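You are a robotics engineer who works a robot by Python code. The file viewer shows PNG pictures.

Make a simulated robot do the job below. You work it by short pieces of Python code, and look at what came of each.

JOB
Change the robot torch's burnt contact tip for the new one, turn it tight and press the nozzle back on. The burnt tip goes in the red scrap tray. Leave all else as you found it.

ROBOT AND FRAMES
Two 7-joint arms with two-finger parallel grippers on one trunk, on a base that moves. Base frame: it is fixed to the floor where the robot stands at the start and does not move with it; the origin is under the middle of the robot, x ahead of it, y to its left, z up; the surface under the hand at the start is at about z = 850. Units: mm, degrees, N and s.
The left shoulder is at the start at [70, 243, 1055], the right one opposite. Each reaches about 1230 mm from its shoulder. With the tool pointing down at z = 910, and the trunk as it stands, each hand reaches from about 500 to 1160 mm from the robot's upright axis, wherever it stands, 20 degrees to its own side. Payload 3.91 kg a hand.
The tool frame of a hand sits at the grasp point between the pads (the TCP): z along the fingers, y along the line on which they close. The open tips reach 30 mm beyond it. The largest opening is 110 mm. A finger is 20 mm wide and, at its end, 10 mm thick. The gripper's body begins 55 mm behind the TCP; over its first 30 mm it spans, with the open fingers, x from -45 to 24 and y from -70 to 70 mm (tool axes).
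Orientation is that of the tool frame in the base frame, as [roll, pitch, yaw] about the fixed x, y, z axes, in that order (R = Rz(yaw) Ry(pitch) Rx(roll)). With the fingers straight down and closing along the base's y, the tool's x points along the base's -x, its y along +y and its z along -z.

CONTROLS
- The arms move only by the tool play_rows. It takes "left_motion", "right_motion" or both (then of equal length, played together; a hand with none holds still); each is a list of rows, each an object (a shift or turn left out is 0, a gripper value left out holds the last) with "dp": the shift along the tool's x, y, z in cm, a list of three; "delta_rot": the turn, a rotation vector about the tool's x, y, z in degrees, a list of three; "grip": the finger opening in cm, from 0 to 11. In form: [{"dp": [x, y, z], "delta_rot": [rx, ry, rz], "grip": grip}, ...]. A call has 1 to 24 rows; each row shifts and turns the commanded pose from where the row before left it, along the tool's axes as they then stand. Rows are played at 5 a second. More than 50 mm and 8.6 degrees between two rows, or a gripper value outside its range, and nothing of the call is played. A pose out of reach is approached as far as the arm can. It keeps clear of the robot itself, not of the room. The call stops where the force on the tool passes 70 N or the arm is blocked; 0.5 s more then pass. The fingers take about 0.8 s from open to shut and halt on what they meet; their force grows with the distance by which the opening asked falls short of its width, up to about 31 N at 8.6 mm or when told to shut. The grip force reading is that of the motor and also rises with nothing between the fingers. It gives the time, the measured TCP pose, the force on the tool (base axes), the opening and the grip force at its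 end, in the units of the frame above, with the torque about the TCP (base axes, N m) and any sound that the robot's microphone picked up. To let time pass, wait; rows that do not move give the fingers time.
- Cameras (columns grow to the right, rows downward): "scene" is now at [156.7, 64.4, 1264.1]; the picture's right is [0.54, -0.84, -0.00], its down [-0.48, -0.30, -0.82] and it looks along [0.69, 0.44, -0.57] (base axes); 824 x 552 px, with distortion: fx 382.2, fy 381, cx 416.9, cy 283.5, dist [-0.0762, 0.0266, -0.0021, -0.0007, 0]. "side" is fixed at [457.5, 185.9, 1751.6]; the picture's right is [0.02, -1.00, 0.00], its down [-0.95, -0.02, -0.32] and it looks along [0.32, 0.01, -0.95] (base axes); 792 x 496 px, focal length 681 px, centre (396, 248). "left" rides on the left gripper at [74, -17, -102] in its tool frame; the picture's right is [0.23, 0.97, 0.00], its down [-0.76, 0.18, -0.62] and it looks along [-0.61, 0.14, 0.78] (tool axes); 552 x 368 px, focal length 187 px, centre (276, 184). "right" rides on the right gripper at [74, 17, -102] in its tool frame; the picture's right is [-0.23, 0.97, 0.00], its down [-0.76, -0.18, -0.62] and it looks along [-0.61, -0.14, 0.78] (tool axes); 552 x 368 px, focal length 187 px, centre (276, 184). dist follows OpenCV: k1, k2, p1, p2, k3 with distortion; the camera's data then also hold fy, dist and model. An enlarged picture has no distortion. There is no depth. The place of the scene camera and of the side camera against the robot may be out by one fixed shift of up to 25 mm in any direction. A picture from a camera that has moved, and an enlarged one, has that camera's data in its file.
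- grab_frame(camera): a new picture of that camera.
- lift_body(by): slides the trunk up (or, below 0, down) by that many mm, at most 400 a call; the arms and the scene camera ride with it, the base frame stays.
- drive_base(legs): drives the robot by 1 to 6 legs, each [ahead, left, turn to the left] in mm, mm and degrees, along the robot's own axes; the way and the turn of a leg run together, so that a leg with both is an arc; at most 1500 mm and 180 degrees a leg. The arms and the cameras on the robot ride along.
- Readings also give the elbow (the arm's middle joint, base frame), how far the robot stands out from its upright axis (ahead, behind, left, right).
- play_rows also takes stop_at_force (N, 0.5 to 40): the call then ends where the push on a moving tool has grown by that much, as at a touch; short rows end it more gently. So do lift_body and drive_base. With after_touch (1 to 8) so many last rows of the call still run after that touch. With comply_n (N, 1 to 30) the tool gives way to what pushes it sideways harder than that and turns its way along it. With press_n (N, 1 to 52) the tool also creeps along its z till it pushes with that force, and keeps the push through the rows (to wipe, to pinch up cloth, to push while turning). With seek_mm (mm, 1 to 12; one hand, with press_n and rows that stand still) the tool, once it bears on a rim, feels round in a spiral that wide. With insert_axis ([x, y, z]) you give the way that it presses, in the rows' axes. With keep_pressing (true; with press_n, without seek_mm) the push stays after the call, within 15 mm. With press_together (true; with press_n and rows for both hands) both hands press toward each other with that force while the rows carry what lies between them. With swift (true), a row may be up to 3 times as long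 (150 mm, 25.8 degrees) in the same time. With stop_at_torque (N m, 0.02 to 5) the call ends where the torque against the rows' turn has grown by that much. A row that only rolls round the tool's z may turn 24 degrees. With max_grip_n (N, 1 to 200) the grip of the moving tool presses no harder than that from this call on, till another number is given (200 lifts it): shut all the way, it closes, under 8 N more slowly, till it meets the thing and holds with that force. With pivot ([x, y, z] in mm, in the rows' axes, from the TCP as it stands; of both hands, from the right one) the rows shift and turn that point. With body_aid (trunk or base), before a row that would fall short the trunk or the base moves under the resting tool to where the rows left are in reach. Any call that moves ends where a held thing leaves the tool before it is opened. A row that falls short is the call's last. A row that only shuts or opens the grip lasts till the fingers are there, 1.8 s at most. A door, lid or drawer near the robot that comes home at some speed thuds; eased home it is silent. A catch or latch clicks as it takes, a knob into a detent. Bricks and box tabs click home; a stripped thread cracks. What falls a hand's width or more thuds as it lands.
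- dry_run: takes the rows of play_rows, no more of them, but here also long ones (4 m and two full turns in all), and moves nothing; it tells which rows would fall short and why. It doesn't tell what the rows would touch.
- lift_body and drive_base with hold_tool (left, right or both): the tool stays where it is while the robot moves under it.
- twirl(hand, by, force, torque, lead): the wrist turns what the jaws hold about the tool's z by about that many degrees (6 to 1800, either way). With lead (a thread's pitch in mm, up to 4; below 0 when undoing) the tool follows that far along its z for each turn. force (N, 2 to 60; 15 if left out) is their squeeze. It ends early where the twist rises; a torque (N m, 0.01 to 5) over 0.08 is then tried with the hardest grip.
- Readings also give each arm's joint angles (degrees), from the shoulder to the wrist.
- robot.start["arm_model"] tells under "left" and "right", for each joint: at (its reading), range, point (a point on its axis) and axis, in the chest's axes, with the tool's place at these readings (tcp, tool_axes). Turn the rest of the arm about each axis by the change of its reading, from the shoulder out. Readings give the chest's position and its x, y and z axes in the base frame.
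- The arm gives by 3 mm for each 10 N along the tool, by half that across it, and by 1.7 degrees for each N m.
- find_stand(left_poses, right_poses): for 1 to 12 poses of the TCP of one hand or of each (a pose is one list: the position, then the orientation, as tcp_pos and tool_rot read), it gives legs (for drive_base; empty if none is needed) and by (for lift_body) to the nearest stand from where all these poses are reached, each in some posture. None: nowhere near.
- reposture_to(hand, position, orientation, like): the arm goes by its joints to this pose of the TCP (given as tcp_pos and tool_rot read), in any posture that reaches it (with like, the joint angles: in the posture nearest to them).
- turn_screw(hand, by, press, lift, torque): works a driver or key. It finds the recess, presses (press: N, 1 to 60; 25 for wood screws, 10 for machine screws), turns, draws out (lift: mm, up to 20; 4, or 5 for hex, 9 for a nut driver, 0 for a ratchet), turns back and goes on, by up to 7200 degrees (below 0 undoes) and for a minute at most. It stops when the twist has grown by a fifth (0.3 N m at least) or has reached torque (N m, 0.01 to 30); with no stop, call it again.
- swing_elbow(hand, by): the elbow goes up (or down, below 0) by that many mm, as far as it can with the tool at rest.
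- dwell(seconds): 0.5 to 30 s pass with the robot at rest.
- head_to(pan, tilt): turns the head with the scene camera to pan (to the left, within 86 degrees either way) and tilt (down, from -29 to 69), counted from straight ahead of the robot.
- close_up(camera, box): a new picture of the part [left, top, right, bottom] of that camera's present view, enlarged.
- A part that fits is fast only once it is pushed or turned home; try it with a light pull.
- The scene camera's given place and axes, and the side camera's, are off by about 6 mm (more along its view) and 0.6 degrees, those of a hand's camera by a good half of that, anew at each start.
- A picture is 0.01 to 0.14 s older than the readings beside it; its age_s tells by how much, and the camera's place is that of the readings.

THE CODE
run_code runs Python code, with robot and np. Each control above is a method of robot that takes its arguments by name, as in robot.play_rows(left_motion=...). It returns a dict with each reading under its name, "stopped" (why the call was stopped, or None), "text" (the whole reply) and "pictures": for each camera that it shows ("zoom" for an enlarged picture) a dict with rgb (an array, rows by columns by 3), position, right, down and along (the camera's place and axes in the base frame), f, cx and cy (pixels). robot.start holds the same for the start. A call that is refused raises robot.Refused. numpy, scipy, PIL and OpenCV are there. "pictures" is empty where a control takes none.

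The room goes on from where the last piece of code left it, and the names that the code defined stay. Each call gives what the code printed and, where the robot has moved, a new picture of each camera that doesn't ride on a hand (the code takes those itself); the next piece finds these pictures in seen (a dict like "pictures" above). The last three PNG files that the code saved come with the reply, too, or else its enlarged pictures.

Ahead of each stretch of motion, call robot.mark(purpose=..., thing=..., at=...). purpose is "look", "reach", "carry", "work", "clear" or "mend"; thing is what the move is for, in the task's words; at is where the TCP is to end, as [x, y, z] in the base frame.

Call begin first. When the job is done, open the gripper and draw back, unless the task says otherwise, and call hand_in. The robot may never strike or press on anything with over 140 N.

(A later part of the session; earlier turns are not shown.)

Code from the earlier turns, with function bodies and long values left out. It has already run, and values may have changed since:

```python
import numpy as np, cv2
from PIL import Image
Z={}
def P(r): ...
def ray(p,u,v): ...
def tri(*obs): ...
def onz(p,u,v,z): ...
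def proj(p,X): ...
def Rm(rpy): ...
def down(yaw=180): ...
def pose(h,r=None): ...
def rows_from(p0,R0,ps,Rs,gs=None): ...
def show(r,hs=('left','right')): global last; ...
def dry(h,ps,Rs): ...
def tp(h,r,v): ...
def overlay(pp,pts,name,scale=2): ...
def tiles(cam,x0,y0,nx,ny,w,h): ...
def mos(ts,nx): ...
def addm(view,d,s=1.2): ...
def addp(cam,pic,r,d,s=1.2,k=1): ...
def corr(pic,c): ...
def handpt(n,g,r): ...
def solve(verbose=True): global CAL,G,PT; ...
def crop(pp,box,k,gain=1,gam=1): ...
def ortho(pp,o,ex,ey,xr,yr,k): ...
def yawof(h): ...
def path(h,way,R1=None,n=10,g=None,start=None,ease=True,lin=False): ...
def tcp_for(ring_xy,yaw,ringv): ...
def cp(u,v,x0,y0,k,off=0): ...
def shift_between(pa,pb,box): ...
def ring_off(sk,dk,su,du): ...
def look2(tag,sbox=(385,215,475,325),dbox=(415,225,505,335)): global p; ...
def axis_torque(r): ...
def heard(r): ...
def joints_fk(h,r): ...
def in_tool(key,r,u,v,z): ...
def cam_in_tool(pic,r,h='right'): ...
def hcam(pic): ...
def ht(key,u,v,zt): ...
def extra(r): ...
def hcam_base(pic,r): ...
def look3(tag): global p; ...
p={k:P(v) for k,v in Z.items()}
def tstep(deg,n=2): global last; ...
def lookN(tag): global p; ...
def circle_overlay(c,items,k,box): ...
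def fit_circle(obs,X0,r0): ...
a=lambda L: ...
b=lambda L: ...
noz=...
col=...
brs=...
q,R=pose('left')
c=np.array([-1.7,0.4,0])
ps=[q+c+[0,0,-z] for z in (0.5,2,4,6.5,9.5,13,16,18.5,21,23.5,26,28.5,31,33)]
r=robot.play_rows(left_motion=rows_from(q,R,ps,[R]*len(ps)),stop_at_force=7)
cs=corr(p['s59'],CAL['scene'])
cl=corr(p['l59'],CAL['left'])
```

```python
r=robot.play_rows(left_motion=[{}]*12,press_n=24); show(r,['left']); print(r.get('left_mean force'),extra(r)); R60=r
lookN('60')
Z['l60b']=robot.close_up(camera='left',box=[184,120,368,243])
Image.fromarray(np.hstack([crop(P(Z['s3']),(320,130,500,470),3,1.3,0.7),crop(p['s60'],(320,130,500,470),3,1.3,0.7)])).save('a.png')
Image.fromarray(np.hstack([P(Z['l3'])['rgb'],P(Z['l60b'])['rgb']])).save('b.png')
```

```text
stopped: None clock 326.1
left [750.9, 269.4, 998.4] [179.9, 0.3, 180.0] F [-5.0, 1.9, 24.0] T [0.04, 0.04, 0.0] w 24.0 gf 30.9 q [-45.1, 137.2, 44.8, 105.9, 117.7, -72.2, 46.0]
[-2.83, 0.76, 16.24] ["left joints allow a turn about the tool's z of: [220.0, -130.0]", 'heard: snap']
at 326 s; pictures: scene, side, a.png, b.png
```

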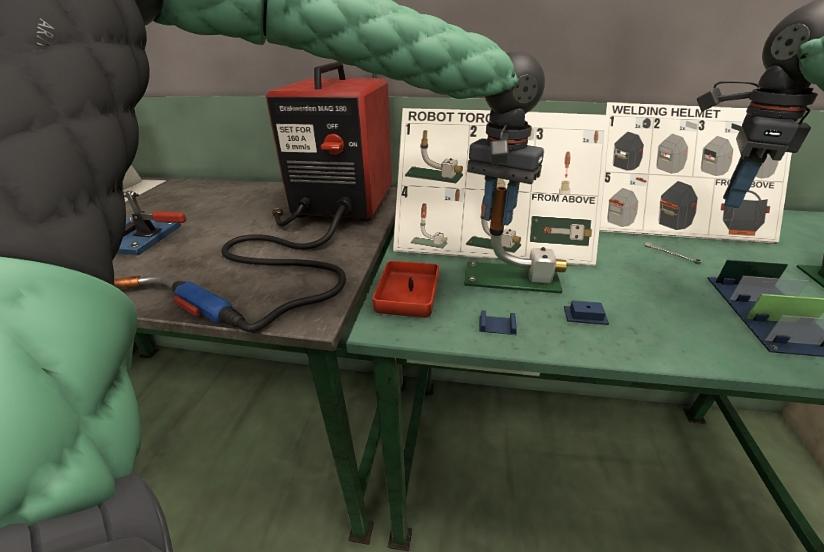

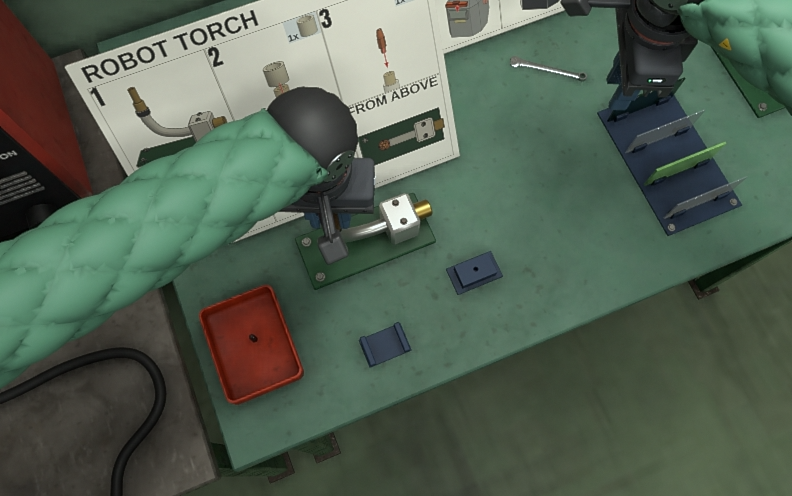

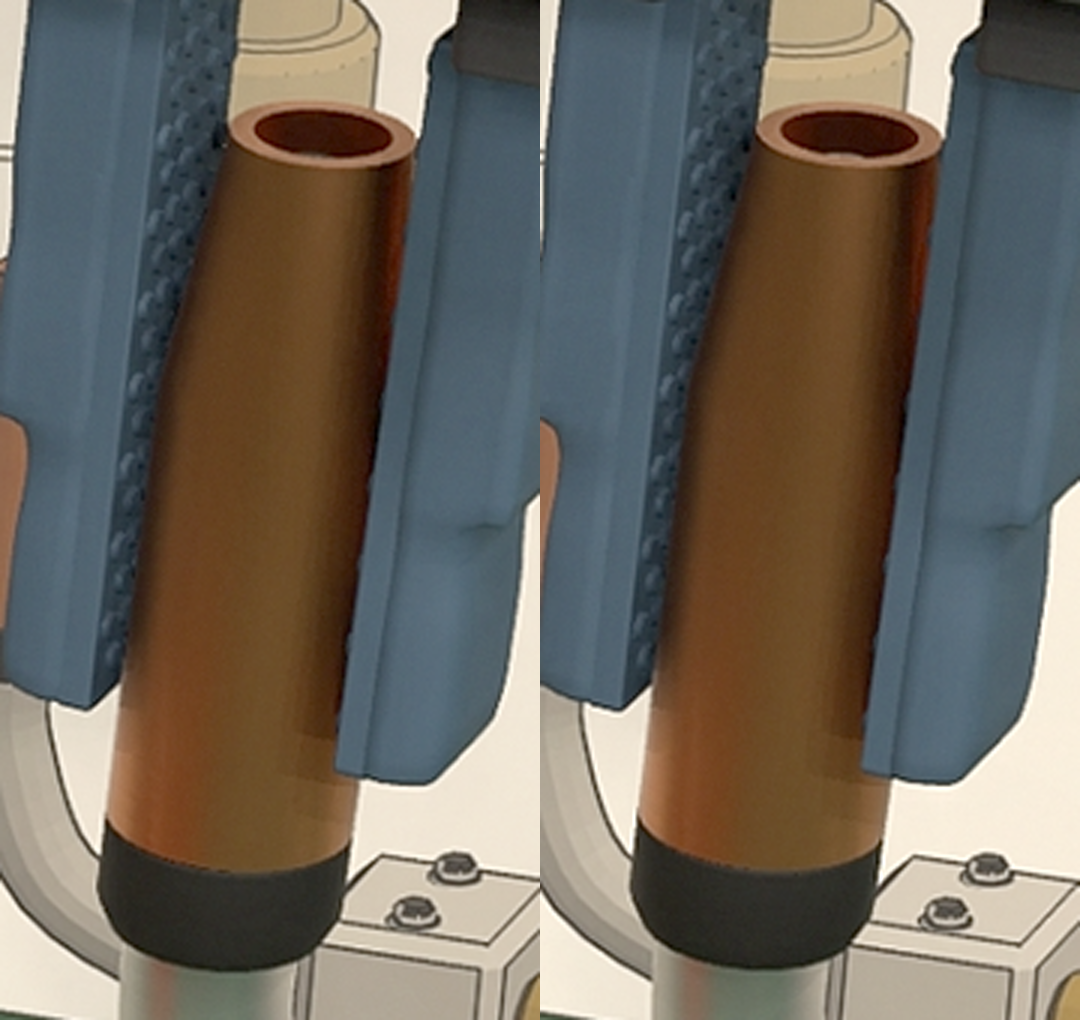

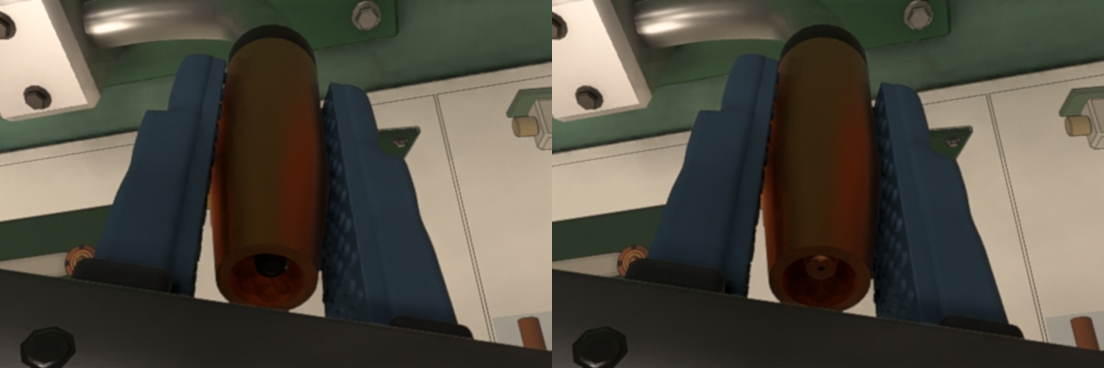

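```python
robot.mark(purpose='clear',thing='nozzle',at=[650,430,1170])
q,R=pose('left')
r=robot.play_rows(left_motion=[{'grip':5.0}]); show(r,['left']); print(heard(r))
q,R=pose('left')
rows=path('left',[[q[0],q[1],1040],[q[0]-2,q[1]+2,1082],[715,325,1140],[650,430,1170]],down(180),n=12,g=(5.0,9.0))
r=robot.play_rows(left_motion=rows); show(r); print(heard(r)); R61=r
Z['e1']=robot.close_up(camera='scene',box=[440,175,578,267])
Z['e2']=robot.close_up(camera='side',box=[270,175,402,258])
Z['e3']=robot.close_up(camera='side',box=[170,170,530,410])
p={k:P(v) for k,v in Z.items()}
Image.fromarray(np.hstack([p['sc_noz']['rgb'][:,200:560],p['e1']['rgb'][:,200:560]])).save('a.png')
Image.fromarray(np.hstack([p['sd_noz']['rgb'][:,150:600],p['e2']['rgb'][:,150:600]])).save('b.png')
Image.fromarray(p['e3']['rgb']).save('c.png')
```

```text
stopped: None clock 327.9
left [750.2, 269.2, 998.9] [-180.0, 0.3, 179.9] F [0.2, 0.1, 1.2] T [-0.01, 0.0, 0.02] w 49.9 gf 0.1 q [-44.6, 137.1, 44.8, 106.4, 117.8, -72.1, 46.2]
[]
stopped: None clock 330.9
left [652.1, 428.2, 1159.5] [179.7, -0.1, -179.9] F [0.2, 0.3, -0.1] T [-0.02, 0.0, -0.02] w 89.9 gf 0.0 q [-25.4, 120.5, 42.6, 108.2, 119.6, -93.3, 36.6]
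right [899.8, -70.4, 1058.9] [179.9, 0.0, 89.8] F [0.1, -0.1, 0.2] T [0.04, 0.01, 0.03] w 23.7 gf 0.2 q [100.5, 25.3, -84.2, 77.2, -83.3, 101.5, -36.7]
[]
at 331 s; pictures: scene, side, a.png, b.png, c.png
```

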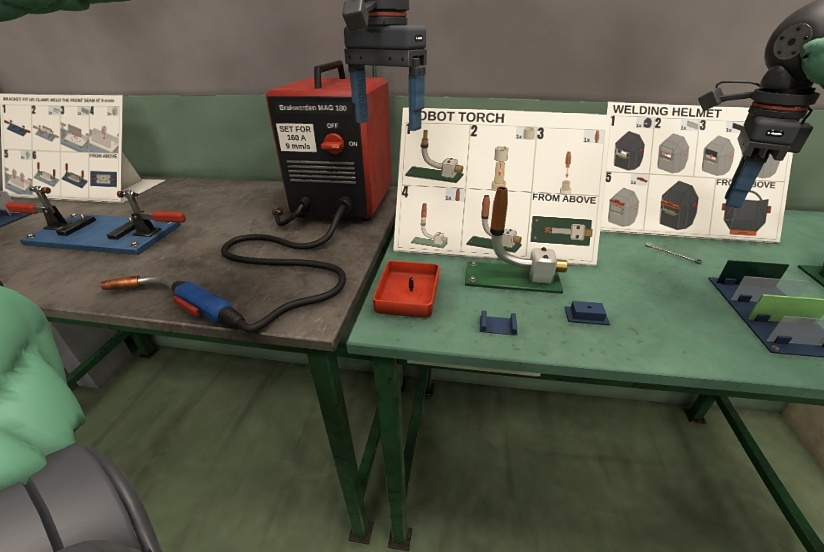

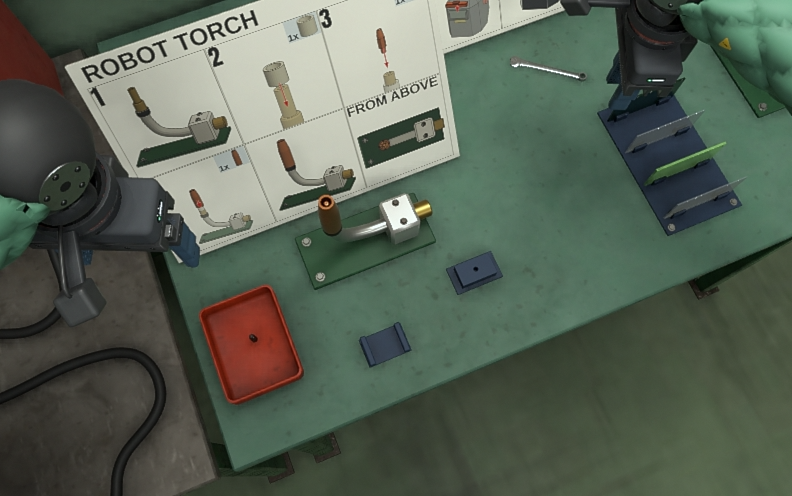

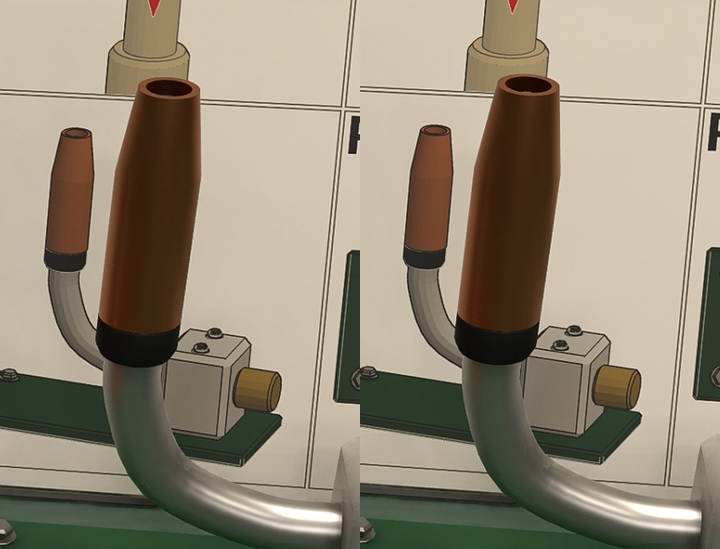

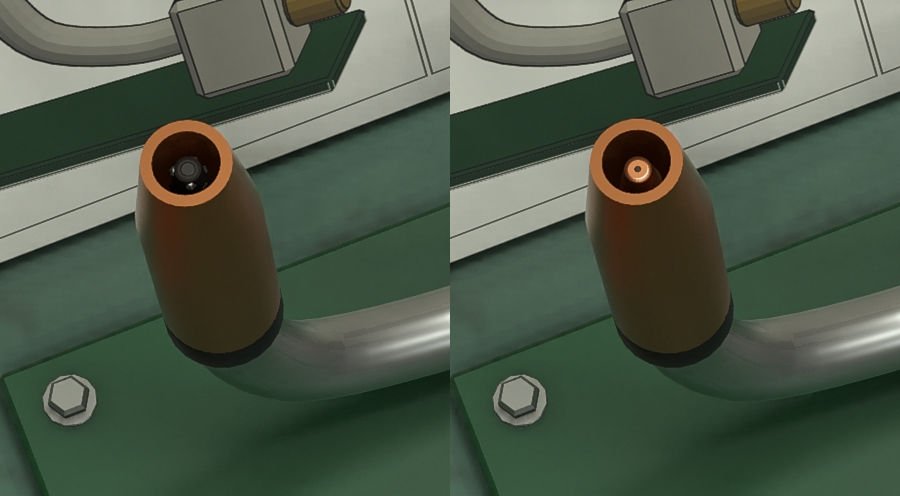

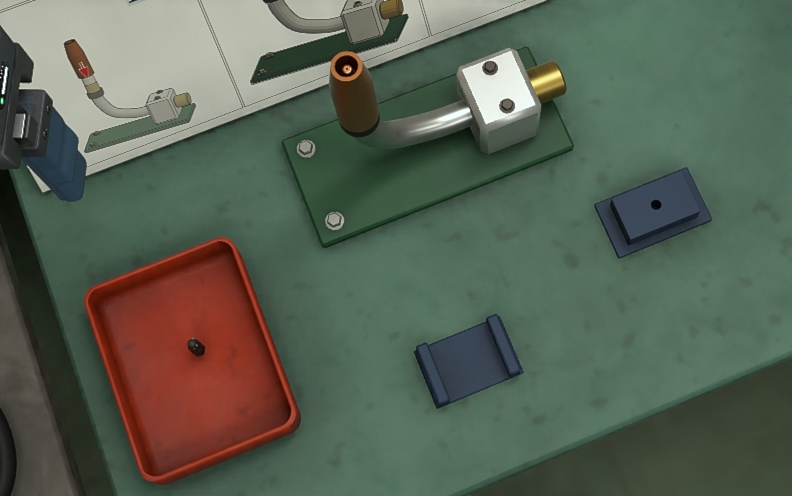

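Request:
hand_in()

```text
Handed in.
```

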